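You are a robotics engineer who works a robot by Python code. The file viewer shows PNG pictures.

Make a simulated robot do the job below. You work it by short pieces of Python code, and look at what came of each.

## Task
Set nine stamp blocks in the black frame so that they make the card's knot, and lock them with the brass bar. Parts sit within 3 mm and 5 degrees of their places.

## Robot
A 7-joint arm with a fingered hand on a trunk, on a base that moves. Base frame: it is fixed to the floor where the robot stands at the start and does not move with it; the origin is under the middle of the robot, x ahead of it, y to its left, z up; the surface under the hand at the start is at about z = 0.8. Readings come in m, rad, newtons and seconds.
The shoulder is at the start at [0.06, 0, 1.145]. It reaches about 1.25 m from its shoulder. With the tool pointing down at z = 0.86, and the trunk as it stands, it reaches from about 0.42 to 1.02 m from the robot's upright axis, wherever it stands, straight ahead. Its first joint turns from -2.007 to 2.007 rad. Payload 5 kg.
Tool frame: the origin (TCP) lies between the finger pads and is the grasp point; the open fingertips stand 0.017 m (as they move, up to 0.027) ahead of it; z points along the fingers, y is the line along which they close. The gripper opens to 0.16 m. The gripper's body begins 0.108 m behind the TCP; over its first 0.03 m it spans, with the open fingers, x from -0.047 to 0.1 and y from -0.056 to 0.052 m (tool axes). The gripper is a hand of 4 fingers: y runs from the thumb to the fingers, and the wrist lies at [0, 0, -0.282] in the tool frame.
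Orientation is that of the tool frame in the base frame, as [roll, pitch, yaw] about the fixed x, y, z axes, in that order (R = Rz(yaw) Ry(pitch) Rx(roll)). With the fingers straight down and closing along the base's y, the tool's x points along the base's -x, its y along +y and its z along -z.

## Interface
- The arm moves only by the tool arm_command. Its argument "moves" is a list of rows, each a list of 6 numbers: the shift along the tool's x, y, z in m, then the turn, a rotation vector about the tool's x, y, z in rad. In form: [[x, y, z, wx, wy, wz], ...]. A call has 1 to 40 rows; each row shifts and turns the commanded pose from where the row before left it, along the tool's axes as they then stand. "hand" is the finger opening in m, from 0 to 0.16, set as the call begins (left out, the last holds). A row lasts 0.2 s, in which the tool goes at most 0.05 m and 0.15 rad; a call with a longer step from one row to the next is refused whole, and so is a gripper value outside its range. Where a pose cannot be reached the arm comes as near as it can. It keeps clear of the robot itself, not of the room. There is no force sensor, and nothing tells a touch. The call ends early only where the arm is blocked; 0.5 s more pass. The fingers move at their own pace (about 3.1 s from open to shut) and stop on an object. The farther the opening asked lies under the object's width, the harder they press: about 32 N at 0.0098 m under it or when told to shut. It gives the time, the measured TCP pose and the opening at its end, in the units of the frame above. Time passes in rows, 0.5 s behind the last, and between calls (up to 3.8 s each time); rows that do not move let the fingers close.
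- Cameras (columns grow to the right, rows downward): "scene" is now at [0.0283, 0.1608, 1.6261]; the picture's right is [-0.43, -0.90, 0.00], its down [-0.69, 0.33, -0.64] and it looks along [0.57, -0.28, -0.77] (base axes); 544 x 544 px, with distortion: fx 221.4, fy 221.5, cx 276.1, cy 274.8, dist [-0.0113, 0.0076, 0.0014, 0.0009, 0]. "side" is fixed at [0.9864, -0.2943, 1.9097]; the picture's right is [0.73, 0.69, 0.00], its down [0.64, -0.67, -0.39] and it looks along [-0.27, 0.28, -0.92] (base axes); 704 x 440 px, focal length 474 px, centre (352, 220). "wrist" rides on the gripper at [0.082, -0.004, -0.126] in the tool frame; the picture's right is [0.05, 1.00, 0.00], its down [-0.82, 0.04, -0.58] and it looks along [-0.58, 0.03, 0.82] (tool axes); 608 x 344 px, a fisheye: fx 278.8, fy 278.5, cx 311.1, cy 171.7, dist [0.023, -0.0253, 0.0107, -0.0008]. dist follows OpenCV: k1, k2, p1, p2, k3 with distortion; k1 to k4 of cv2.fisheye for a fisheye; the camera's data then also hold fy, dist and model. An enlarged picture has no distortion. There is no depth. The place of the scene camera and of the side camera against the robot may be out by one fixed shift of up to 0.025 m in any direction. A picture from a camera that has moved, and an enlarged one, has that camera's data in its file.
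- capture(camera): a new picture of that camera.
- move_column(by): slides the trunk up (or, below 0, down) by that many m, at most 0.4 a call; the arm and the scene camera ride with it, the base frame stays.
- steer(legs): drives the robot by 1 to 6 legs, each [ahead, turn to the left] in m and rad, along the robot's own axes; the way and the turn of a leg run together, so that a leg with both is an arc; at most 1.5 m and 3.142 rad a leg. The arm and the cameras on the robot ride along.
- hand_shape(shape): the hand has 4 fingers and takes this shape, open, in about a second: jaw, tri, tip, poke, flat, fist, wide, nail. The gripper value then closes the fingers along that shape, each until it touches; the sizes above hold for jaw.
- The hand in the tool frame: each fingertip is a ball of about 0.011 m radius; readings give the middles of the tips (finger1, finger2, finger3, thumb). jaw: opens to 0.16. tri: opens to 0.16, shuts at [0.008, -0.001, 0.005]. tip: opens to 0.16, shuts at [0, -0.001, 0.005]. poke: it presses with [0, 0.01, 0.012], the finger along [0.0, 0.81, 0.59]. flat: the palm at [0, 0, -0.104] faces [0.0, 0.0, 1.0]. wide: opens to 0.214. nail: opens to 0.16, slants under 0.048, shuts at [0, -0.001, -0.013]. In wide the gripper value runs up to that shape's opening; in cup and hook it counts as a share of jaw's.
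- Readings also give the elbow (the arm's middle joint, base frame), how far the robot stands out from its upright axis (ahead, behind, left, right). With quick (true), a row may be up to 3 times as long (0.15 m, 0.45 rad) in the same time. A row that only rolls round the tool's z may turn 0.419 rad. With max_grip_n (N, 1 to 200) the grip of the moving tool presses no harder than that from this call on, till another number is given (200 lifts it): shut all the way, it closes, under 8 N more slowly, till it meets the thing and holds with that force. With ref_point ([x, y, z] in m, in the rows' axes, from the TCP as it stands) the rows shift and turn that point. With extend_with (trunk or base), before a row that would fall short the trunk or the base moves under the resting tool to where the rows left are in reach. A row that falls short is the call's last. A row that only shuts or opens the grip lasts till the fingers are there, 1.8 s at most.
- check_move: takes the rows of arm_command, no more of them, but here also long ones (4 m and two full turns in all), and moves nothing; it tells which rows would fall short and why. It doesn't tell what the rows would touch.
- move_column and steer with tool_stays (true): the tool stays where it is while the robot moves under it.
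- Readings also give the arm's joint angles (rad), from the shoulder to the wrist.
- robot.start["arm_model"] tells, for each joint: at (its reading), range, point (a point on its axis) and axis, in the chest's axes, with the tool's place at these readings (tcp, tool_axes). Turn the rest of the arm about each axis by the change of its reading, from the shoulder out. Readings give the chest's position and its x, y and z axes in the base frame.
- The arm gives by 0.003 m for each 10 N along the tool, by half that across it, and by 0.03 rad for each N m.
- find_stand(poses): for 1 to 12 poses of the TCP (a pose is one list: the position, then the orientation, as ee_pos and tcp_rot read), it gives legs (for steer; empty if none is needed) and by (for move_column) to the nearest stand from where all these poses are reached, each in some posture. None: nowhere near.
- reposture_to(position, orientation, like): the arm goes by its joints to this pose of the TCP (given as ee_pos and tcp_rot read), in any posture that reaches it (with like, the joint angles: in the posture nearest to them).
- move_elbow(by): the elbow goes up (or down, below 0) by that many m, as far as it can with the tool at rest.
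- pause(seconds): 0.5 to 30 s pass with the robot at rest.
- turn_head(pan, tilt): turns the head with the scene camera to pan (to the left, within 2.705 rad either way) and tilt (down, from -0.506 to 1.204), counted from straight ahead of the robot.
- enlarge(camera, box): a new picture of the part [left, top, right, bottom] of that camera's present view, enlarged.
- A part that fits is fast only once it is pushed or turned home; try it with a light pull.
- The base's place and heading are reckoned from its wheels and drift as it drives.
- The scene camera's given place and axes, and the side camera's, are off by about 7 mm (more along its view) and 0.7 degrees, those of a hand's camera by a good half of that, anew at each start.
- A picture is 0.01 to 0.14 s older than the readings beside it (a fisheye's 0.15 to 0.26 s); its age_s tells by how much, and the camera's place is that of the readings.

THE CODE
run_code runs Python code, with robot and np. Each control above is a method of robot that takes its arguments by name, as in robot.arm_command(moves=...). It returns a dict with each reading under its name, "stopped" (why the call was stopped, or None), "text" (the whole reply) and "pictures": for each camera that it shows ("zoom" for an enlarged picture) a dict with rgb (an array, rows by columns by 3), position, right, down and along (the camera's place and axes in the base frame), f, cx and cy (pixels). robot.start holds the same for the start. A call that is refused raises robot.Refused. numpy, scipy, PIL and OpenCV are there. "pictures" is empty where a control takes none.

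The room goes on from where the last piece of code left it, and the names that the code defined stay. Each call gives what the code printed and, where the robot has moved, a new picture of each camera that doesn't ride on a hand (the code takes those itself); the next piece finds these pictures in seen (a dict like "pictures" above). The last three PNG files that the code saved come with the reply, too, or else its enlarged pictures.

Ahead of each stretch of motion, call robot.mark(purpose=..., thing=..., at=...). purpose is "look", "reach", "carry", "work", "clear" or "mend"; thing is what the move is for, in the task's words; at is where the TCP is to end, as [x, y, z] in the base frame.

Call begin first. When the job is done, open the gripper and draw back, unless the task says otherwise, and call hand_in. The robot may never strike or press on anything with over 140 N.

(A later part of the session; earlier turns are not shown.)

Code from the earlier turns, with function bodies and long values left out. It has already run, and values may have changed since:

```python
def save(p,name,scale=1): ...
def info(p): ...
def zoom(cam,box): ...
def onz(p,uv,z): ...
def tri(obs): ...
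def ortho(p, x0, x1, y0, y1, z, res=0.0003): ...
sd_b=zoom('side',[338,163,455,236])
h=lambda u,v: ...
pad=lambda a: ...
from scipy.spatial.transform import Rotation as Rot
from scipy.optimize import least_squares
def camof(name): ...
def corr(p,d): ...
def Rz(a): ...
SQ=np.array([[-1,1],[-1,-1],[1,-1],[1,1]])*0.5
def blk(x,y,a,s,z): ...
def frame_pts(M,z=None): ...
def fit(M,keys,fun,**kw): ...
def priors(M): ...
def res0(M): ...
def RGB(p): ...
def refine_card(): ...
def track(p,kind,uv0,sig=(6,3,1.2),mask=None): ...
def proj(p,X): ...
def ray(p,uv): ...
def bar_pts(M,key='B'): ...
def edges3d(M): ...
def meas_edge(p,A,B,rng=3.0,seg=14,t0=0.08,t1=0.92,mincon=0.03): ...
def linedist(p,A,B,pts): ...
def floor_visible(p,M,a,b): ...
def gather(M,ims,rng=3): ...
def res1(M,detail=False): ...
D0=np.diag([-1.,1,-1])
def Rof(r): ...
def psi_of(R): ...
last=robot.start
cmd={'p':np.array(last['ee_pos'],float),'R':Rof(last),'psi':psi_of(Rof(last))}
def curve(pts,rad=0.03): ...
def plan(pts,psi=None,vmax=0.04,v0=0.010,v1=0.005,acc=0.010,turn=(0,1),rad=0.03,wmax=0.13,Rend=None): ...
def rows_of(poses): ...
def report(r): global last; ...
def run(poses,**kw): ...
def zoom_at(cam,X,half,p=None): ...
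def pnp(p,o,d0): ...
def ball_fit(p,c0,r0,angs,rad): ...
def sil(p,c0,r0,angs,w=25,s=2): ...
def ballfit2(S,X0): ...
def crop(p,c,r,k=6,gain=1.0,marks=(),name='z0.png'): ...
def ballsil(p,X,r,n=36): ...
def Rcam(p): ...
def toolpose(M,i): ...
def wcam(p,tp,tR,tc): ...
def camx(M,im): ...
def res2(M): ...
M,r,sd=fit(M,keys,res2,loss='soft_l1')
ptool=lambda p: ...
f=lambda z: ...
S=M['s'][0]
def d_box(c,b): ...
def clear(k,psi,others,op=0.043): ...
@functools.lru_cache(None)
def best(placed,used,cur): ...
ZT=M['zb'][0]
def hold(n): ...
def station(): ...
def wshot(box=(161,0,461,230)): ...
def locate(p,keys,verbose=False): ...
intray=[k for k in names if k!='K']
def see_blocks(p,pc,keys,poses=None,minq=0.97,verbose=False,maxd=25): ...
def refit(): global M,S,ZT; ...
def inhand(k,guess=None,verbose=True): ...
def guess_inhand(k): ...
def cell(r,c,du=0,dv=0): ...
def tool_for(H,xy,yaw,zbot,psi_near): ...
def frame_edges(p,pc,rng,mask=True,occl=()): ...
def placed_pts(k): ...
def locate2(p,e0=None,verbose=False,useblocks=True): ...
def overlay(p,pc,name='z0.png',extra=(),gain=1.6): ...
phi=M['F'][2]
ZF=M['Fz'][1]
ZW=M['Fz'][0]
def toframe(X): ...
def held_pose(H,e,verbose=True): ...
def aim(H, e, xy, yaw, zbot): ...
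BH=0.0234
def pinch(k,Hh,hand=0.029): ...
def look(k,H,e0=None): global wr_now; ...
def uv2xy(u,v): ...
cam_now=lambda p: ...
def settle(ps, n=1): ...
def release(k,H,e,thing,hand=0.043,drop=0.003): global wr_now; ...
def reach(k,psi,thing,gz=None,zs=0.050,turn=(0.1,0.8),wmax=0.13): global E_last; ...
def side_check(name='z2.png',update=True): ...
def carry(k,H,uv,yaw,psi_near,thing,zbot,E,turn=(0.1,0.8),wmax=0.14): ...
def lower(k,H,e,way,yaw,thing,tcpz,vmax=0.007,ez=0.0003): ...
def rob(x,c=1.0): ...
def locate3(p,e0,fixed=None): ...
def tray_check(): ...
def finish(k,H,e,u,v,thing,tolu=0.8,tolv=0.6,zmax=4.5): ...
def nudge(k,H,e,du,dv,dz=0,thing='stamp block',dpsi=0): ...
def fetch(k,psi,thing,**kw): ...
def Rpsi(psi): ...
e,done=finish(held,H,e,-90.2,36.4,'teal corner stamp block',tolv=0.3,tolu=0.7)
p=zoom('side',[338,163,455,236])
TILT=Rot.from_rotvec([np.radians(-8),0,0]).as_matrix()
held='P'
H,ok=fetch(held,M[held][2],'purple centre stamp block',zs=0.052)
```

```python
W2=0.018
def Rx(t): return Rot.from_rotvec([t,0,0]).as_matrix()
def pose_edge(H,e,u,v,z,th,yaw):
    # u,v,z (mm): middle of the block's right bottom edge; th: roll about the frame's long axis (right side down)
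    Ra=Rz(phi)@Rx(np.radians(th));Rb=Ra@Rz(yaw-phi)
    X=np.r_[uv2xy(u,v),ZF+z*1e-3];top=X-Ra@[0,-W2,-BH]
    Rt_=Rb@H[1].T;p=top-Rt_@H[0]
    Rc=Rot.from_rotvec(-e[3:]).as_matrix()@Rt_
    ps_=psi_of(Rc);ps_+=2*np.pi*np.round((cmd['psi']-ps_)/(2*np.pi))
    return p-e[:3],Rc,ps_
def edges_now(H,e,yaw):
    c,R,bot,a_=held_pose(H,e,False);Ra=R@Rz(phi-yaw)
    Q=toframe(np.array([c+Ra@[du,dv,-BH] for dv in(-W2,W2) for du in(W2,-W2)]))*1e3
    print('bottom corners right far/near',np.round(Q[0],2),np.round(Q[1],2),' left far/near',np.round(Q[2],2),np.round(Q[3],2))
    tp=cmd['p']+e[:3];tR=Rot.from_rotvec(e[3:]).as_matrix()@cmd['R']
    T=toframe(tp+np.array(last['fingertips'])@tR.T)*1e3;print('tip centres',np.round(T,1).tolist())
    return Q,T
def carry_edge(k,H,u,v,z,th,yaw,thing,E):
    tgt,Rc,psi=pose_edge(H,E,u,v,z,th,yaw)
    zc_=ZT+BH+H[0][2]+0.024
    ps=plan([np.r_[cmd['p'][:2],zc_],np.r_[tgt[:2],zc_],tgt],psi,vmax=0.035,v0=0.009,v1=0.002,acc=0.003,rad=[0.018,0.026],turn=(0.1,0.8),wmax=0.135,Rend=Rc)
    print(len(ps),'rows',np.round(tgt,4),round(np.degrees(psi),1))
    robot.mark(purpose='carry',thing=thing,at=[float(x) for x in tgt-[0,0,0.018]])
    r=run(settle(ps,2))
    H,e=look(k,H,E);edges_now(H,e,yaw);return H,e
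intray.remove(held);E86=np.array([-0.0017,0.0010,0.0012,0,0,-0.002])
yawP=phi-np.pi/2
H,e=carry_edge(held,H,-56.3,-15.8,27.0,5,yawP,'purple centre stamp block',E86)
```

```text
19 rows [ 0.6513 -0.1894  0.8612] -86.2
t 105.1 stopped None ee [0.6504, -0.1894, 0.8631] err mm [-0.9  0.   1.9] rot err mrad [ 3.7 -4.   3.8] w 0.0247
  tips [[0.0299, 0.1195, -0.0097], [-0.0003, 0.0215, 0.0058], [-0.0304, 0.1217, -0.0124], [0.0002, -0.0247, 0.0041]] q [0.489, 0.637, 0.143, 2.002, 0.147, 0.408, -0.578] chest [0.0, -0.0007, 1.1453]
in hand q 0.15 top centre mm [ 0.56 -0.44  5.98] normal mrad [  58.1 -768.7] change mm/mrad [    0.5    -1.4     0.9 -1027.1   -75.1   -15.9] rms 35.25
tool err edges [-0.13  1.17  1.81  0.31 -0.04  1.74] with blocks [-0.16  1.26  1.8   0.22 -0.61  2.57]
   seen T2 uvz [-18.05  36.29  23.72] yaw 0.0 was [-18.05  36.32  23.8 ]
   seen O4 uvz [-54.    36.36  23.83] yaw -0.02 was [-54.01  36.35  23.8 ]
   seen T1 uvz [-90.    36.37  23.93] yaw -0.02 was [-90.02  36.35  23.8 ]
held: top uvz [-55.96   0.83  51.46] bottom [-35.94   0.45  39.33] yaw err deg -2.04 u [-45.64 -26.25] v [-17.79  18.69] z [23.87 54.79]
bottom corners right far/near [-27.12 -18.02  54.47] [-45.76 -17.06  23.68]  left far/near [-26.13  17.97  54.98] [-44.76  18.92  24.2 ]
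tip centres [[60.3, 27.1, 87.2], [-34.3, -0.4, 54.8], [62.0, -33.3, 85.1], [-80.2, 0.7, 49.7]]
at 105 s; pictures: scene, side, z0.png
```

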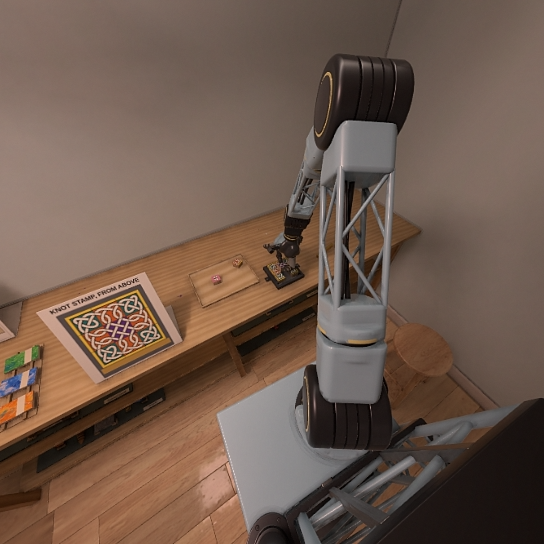

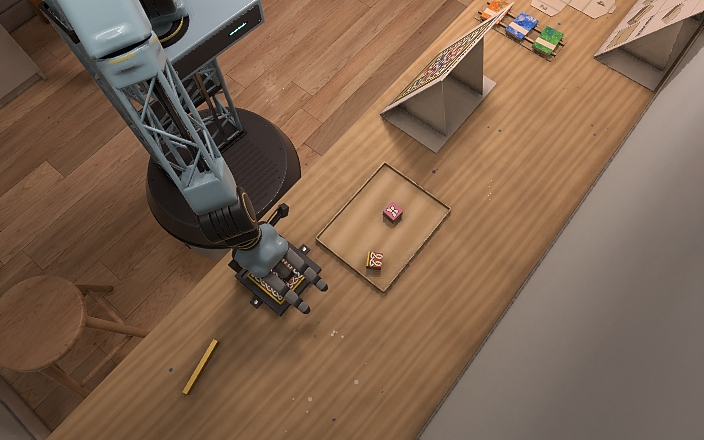

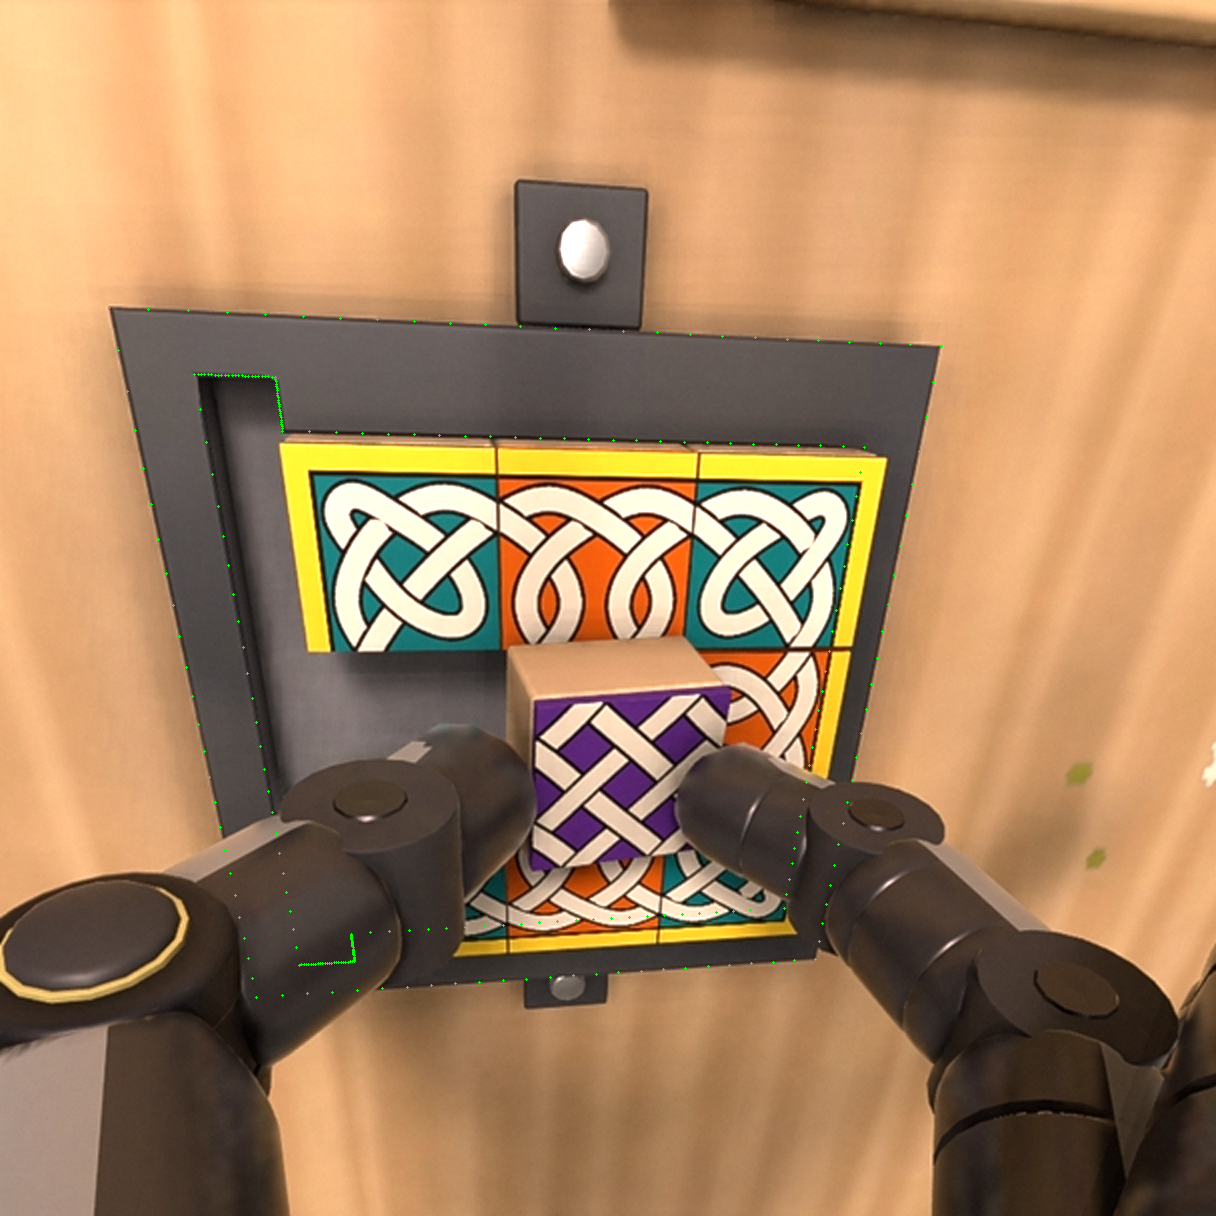

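```python
def cam_e(p,e): return wcam(p,cmd['p']+e[:3],Rot.from_rotvec(e[3:]).as_matrix()@cmd['R'],M['tc'])
pz=zoom('wrist',[256,105,376,225]);save(pz,'z0.png',2);pcz=cam_e(pz,e)
uv0=proj(pcz,pcz['position']+ray(cam_e(wr_now,e),[h(535,700),h(730,686),h(712,850),h(530,870)]))
# picture order: top-left, top-right, bottom-right, bottom-left -> counter-clockwise from bottom-left
uv,q_,wm=track(pz,'P',uv0[[3,2,1,0]],sig=(6,3,1.2));print(q_,wm,np.round(uv-uv0[[3,2,1,0]],1))
def pnp6(pc,uv,c0,R0):
    pts=lambda c,R:c+np.c_[SQ*S,np.zeros(4)]@R.T
    r=least_squares(lambda x:(proj(pc,pts(c0+x[:3],Rot.from_rotvec(x[3:]).as_matrix()@R0))-uv).ravel(),np.zeros(6),x_scale=0.001)
    return c0+r.x[:3],Rot.from_rotvec(r.x[3:]).as_matrix()@R0,np.sqrt(np.mean(r.fun**2))
c,R,rms=pnp6(pcz,uv,np.r_[uv2xy(-54,0),ZF+0.047],Rz(phi+np.pi/2))
print(rms,'top',toframe(c)*1e3,'normal',Rz(-phi)@R[:,2],'x axis',Rz(-phi)@R[:,0])
print(np.round(toframe(c+np.c_[SQ*0.036,np.zeros(4)]@R.T)*1e3,1));print(np.round(toframe(c-R[:,2]*BH+np.c_[SQ*0.036,np.zeros(4)]@R.T)*1e3,1))
sc_p=zoom_at('scene',np.r_[uv2xy(-54,0),ZF+0.04],40);save(sc_p,'z1.png',2)
sd_p=zoom('side',[220,238,337,311]);save(sd_p,'z2.png',2)
print(robot.check_move(moves=[[0,0,0,0,0,0]])['text'])
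```

```text
0.9930152615058342 0.6160410484336527 [[  1.    2.5]
 [-15.4  -1.6]
 [  3.7   8.9]
 [  2.6  10.7]]
0.07542974705420578 top [[-50.4521   0.6022  47.6464]] normal [ 0.1502 -0.1365  0.9792] x axis [0.0217 0.9906 0.1348]
[[-68.6 -17.2  48. ]
 [-33.1 -17.2  42.5]
 [-32.3  18.4  47.3]
 [-67.9  18.5  52.8]]
[[-72.1 -14.   25. ]
 [-36.6 -14.1  19.6]
 [-35.8  21.6  24.4]
 [-71.4  21.6  29.9]]
every row is in reach
fingertips at the last pose, as now bent (base frame): [[0.765, -0.154, 0.894], [0.674, -0.188, 0.861], [0.772, -0.214, 0.891], [0.627, -0.19, 0.856]]
at 105 s; pictures: scene, side, z0.png, z1.png, z2.png
```

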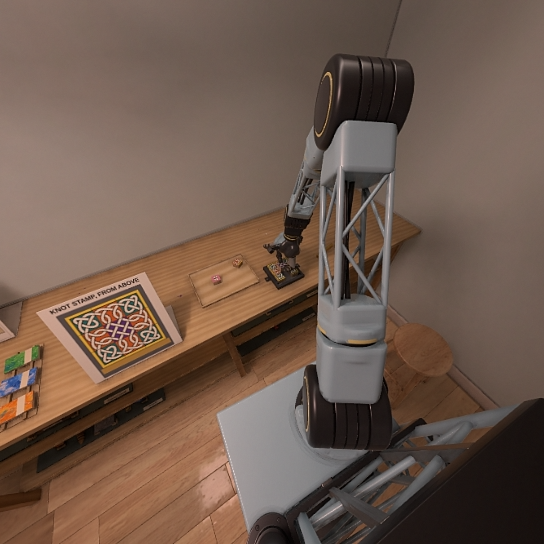

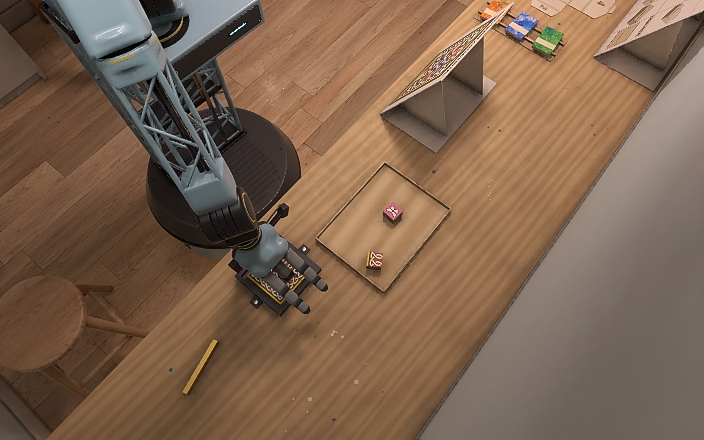

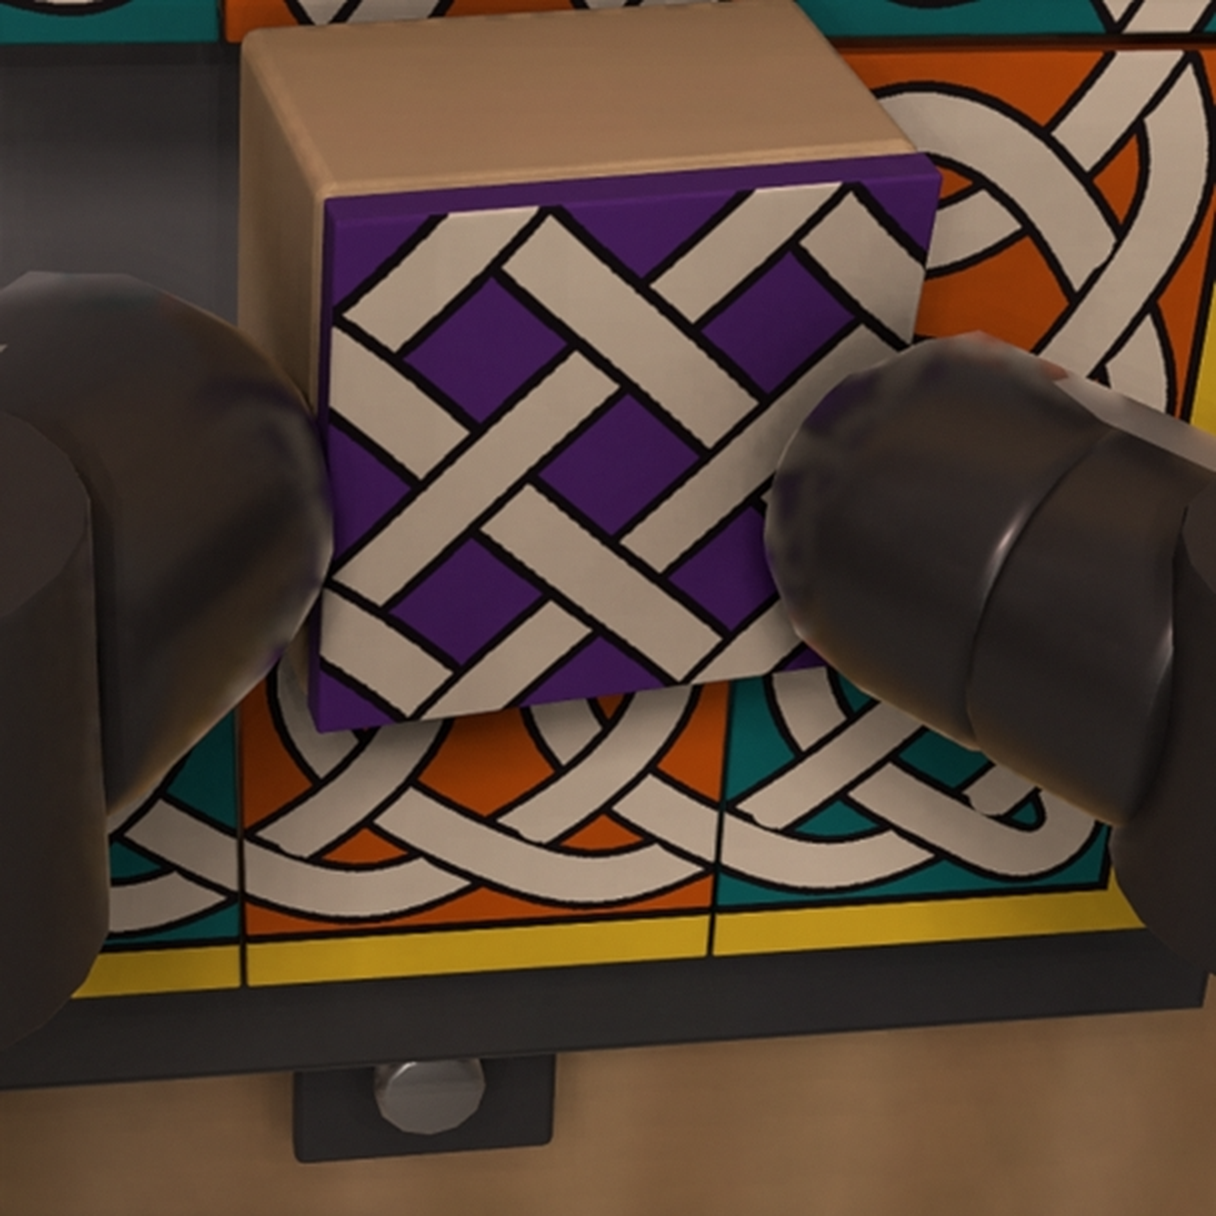

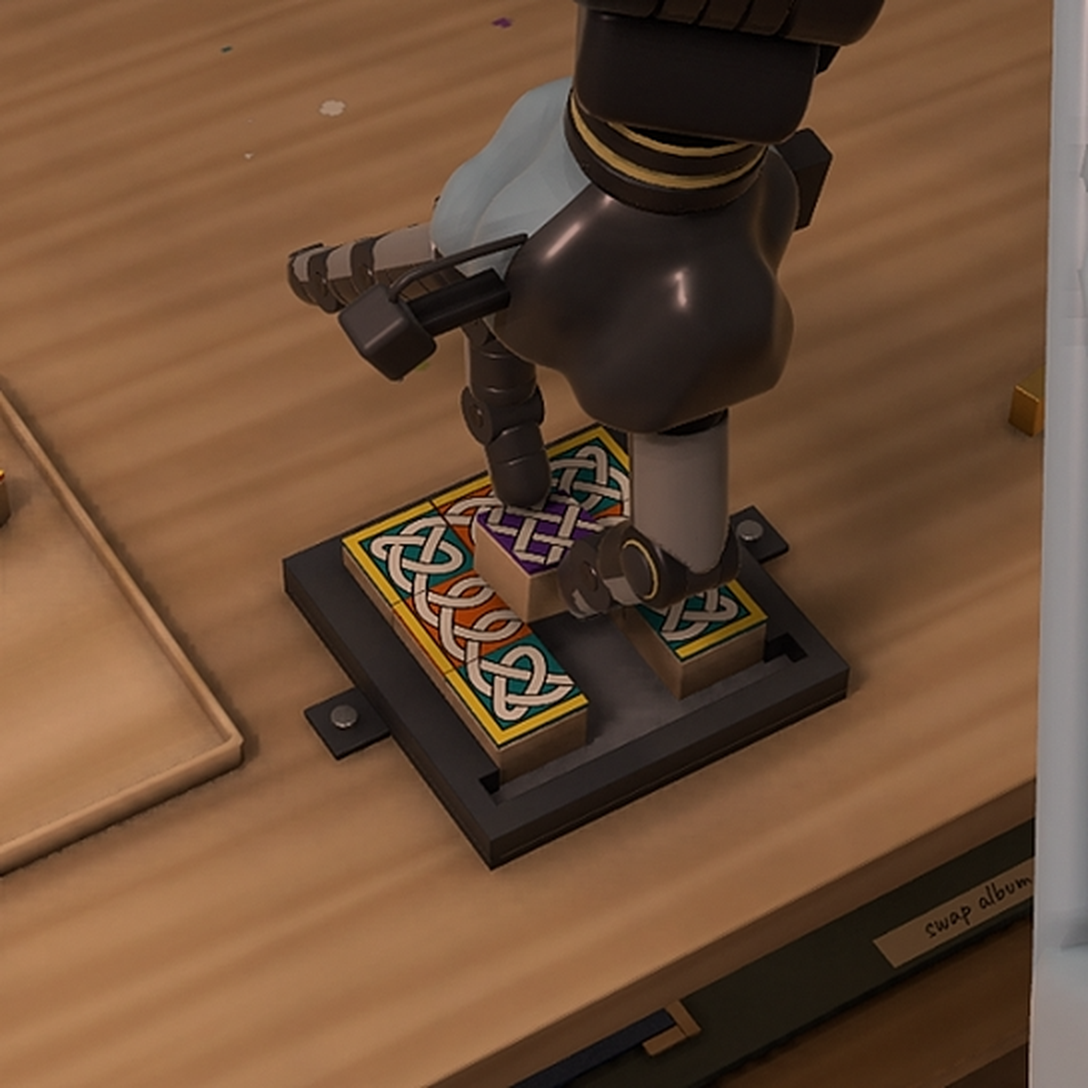

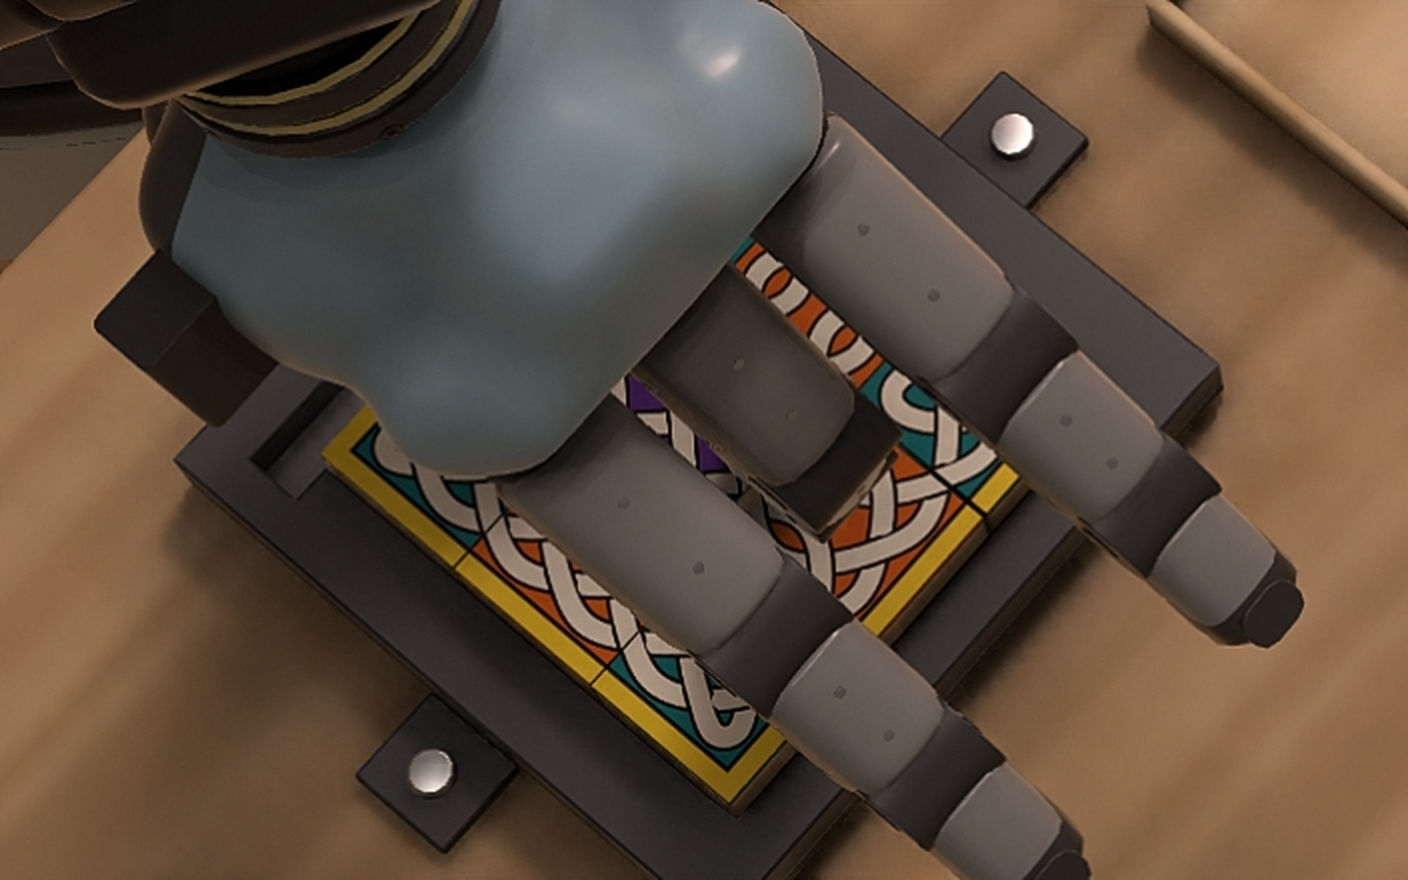

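```python
def toH(c,R,e):
    tp=cmd['p']+e[:3];tR=Rot.from_rotvec(e[3:]).as_matrix()@cmd['R'];return tR.T@(c-tp),tR.T@R
yawP=phi+np.pi/2
H=toH(c,R,e);print(H[0]*1e3,H[1][:,2])
tgt=cmd['p']+Rz(phi)@np.array([-0.6,-3.9,0.3])*1e-3
robot.mark(purpose='mend',thing='purple centre stamp block',at=[float(x) for x in tgt])
p0=cmd['p'].copy()
r=run([(p0+(tgt-p0)*f_,cmd['R'],cmd['psi']) for f_ in (0.35,0.75,0.95,1.0)])
H0=H
H,e=look(held,H,e);edges_now(H,e,yawP)
save(zoom('wrist',[256,105,376,225]),'z1.png',2)
save(zoom_at('scene',np.r_[uv2xy(-54,0),ZF+0.04],40),'z2.png',2)
```

```text
[ 0.0254  4.4364 10.5328] [-0.0538  0.2962 -0.9536]
t 106.3 stopped None ee [0.6514, -0.192, 0.8633] err mm [0.5 1.4 1.8] rot err mrad [ 3.7 -4.   3.8] w 0.0247
  tips [[0.0299, 0.1195, -0.0097], [-0.0003, 0.0215, 0.0058], [-0.0304, 0.1217, -0.0124], [0.0002, -0.0247, 0.0041]] q [0.496, 0.637, 0.143, 2.0, 0.147, 0.412, -0.583] chest [0.0, -0.0005, 1.1453]
in hand q 0.993 top centre mm [-0.03  4.51 10.72] normal mrad [-68.6 292.2] change mm/mrad [-0.1  0.1  0.2 -4.1 15.3  0.6] rms 0.1
tool err edges [-1.12  1.    0.83  0.22  0.19  2.49] with blocks [-1.19  1.08  0.77  0.12 -0.67  2.67]
   seen T2 uvz [-18.05  36.3   23.72] yaw 0.01 was [-18.05  36.32  23.8 ]
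   seen O4 uvz [-54.01  36.37  23.92] yaw -0.04 was [-54.01  36.35  23.8 ]
   seen T1 uvz [-90.    36.35  23.94] yaw -0.01 was [-90.02  36.35  23.8 ]
held: top uvz [-52.    -3.44  46.74] bottom [-55.42   0.09  23.87] yaw err deg -0.49 u [-73.35 -37.48] v [-17.52  17.71] z [18.58 29.15]
bottom corners right far/near [-37.97 -17.65  18.51] [-73.57 -17.75  23.82]  left far/near [-37.26  17.94  23.91] [-72.86  17.84  29.22]
tip centres [[58.7, 23.1, 86.5], [-35.9, -4.3, 54.1], [60.4, -37.2, 84.4], [-81.9, -3.3, 48.9]]
at 106 s; pictures: scene, side, z0.png, z1.png, z2.png
```

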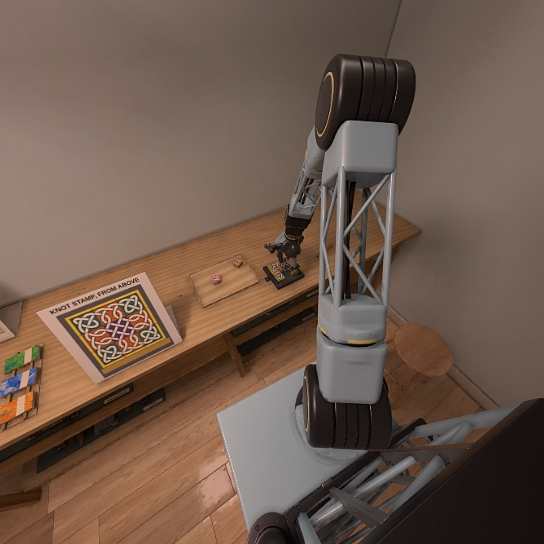

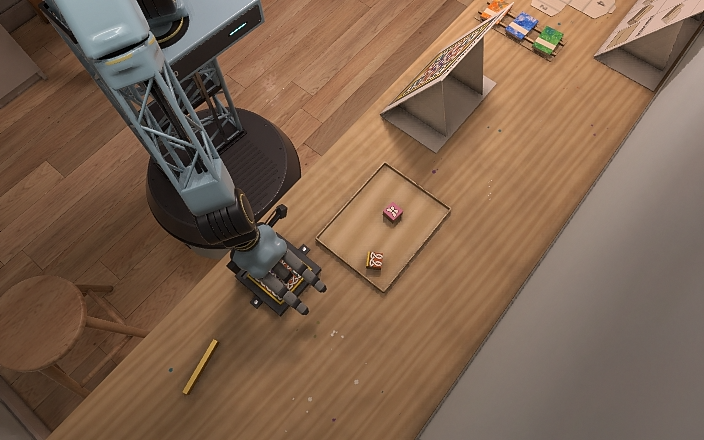

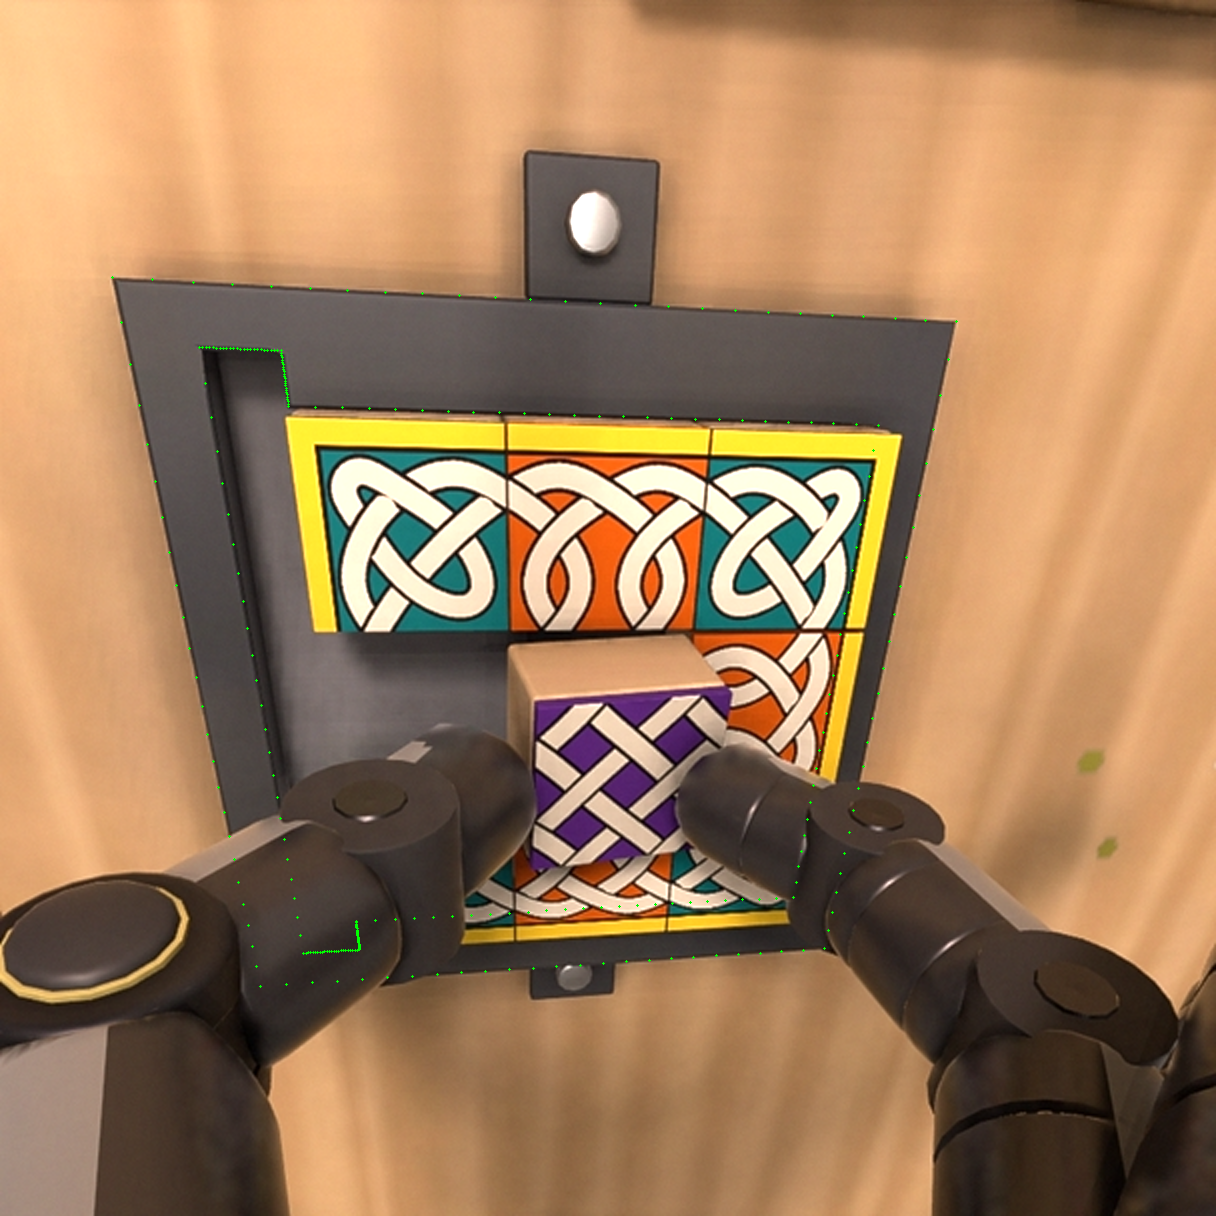

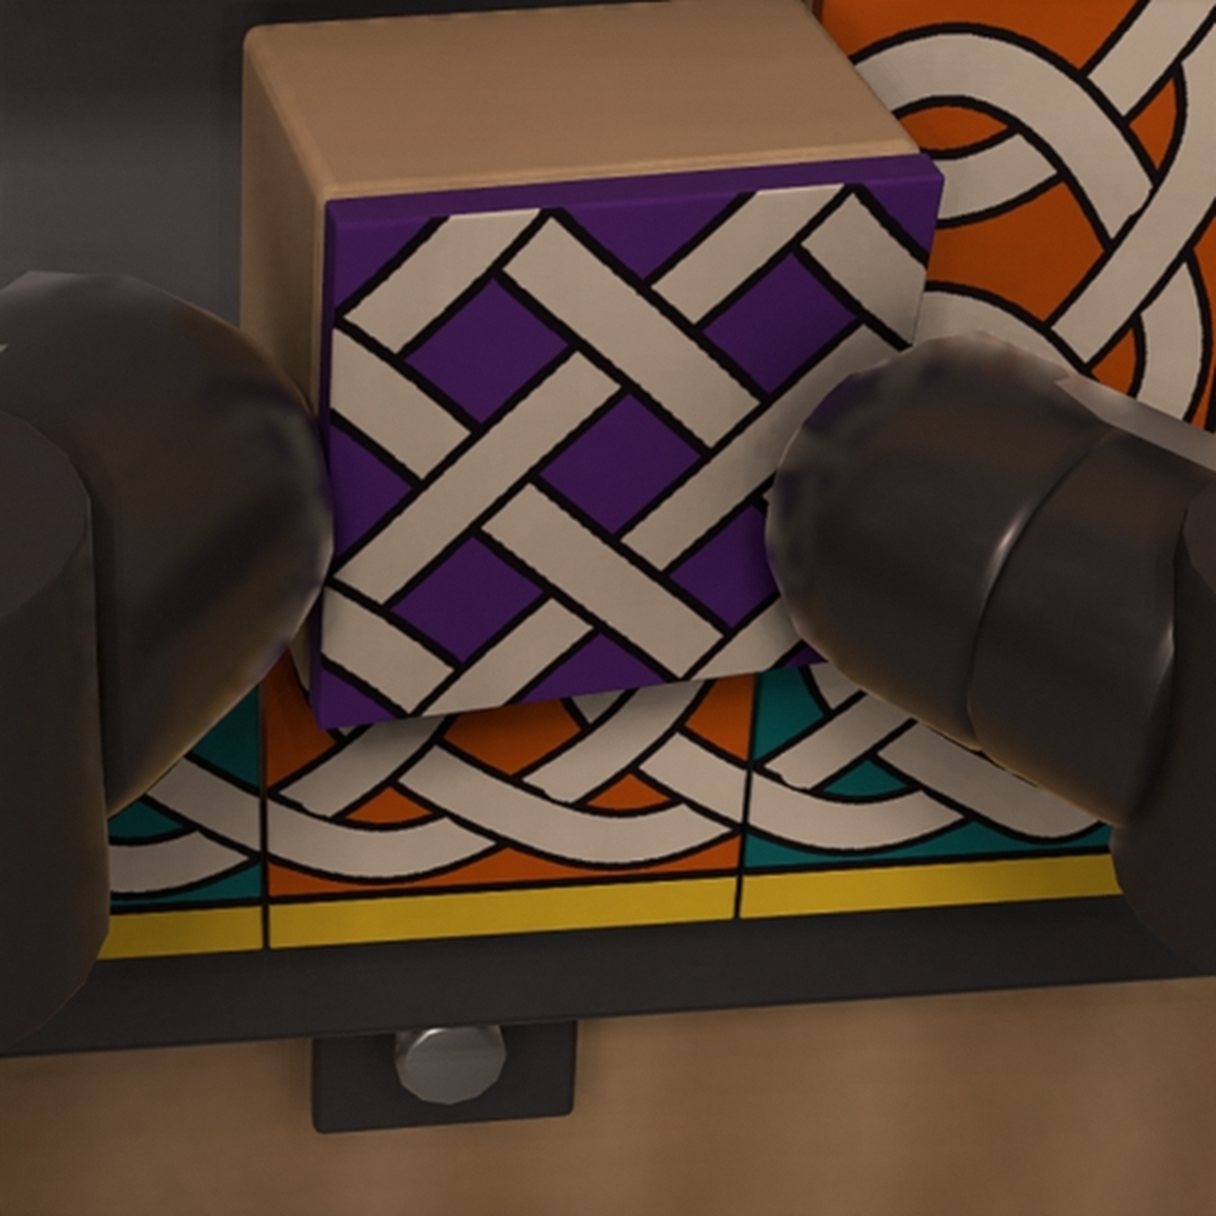

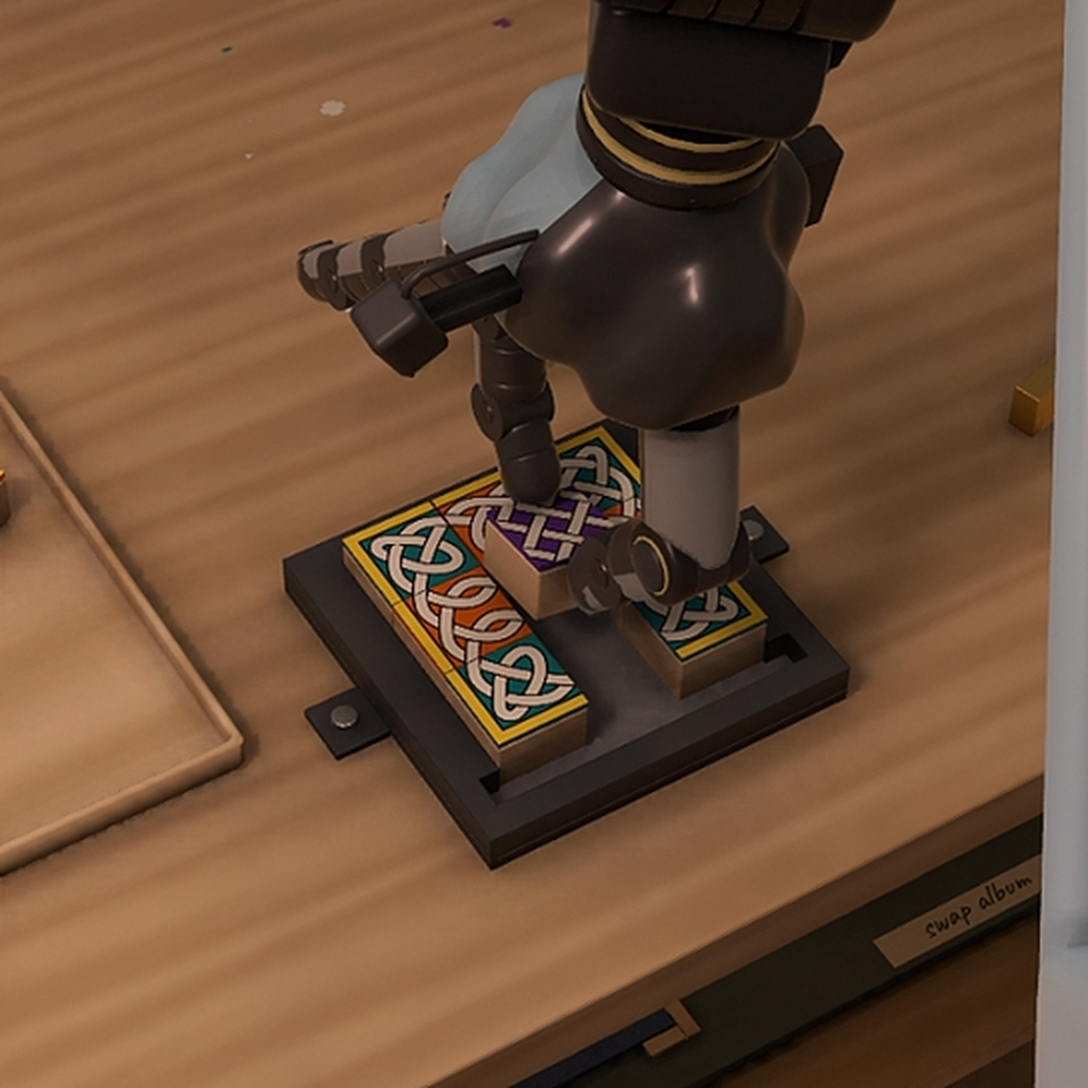

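```python
def pose_bot(H,e,u,v,z,roll,pitch,yaw,dyaw=0):
    Ra=Rz(phi)@Rot.from_rotvec(np.radians([roll,pitch,0])).as_matrix();Rb=Ra@Rz(yaw-phi+np.radians(dyaw))
    top=np.r_[uv2xy(u,v),ZF+z*1e-3]+Ra@[0,0,BH]
    Rt_=Rb@H[1].T;p=top-Rt_@H[0]
    Rc=Rot.from_rotvec(-e[3:]).as_matrix()@Rt_
    ps_=psi_of(Rc);ps_+=2*np.pi*np.round((cmd['psi']-ps_)/(2*np.pi))
    return p-e[:3],Rc,ps_
def state_now(H,e,yaw):
    c,R,bot,a_=held_pose(H,e,False);A=Rz(-phi)@R@Rz(phi-yaw);n=A[:,2]
    ang=np.arccos(n[2]);ax=np.cross([0,0,1],n);ax=ax/np.linalg.norm(ax)*ang
    dy=Rot.from_matrix(Rot.from_rotvec(-ax).as_matrix()@A).as_rotvec()[2]
    return np.r_[toframe(bot)[0]*1e3,np.degrees(ax[:2]),np.degrees(dy)]
s0=state_now(H,e,yawP);print(s0)
q=pose_bot(H,e,*s0[:5],yawP,s0[5]);print((q[0]-cmd['p'])*1e3,Rot.from_matrix(q[1]@cmd['R'].T).as_rotvec()*1e3)
way=[(-55.4,0.05,23.0,8.0,8.1,-0.4),(-55.4,0.0,21.9,6.8,7.3,-0.3),(-55.4,0.05,20.7,5.3,6.2,-0.2),(-55.4,0.1,19.3,3.8,5.0,-0.1),(-55.4,0.2,17.7,2.4,3.8,0),(-55.4,0.3,15.8,1.2,2.6,0),(-55.4,0.3,13.6,0.4,1.5,0),(-55.3,0.3,11.2,0,0.6,0),(-55.2,0.3,9.0,0,0.1,0),(-55.0,0.3,7.0,0,0,0),(-54.8,0.3,5.8,0,0,0),(-54.8,0.3,5.5,0,0,0),(-54.8,0.3,5.4,0,0,0)]
ps=[pose_bot(H,e,*w[:5],yawP,w[5]) for w in way]
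ck=robot.check_move(moves=rows_of(ps));print(ck['text'])
if 'every row is in reach' in ck['text'] and np.abs(q[0]-cmd['p']).max()<1e-4:
    robot.mark(purpose='carry',thing='purple centre stamp block',at=[float(x) for x in ps[-1][0]])
    r=run(ps)
    H,e=look(held,H,e);edges_now(H,e,yawP);print(state_now(H,e,yawP))
    save(zoom('wrist',[256,105,376,225]),'z1.png',2)
    save(zoom_at('scene',np.r_[uv2xy(-54,0),ZF+0.04],40),'z2.png',2)
```

```text
[-55.4159   0.0947  23.8662   8.7225   8.4383  -0.4946]
[0. 0. 0.] [-0. -0. -0.]
every row is in reach
fingertips at the last pose, as now bent (base frame): [[0.754, -0.147, 0.887], [0.669, -0.187, 0.845], [0.761, -0.206, 0.894], [0.624, -0.191, 0.834]]
t 109.0 stopped None ee [0.6464, -0.1887, 0.8445] err mm [ 0.  -0.1  2. ] rot err mrad [-0.4  1.9 -4.8] w 0.0282
  tips [[0.0305, 0.1243, -0.0132], [0.0002, 0.0244, 0.0054], [-0.0304, 0.1217, -0.0124], [-0.0003, -0.0273, 0.0046]] q [0.414, 0.62, 0.091, 2.15, 0.112, 0.075, -0.545] chest [0.0001, -0.0006, 1.1453]
in hand q 0.996 top centre mm [ 0.04  3.36 16.8 ] normal mrad [-68.3 289.3] change mm/mrad [ 0.1 -1.2  6.1 -3.  -0.5  0.5] rms 0.05
tool err edges [-1.97  1.04  1.8   0.24 -0.24 -3.34] with blocks [-2.05  1.18  1.71  0.67  0.62 -5.34]
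   seen O2 uvz [-17.92  -0.44  23.6 ] yaw 0.04 was [-18.15  -0.54  23.8 ]
   seen O3 uvz [-54.07 -36.8   23.77] yaw -0.02 was [-54.11 -36.7   23.8 ]
   seen T2 uvz [-18.12  36.26  23.87] yaw -0.04 was [-18.05  36.32  23.8 ]
   seen O4 uvz [-54.07  36.33  23.86] yaw -0.05 was [-54.01  36.35  23.8 ]
   seen T1 uvz [-90.01  36.34  23.79] yaw -0.11 was [-90.02  36.35  23.8 ]
held: top uvz [-55.     0.06  23.59] bottom [-54.95   0.07   0.19] yaw err deg -0.48 u [-72.88 -37.03] v [-17.86  17.99] z [0.15 0.23]
bottom corners right far/near [-37.11 -18.08   0.22] [-73.11 -17.78   0.15]  left far/near [-36.8   17.91   0.23] [-72.8   18.22   0.16]
tip centres [[51.9, 34.8, 85.3], [-38.2, 1.4, 40.6], [49.7, -26.0, 88.0], [-87.9, -0.1, 26.3]]
[-54.9548   0.0667   0.1894   0.0182  -0.1033  -0.482 ]
at 109 s; pictures: scene, side, z0.png, z1.png, z2.png
```

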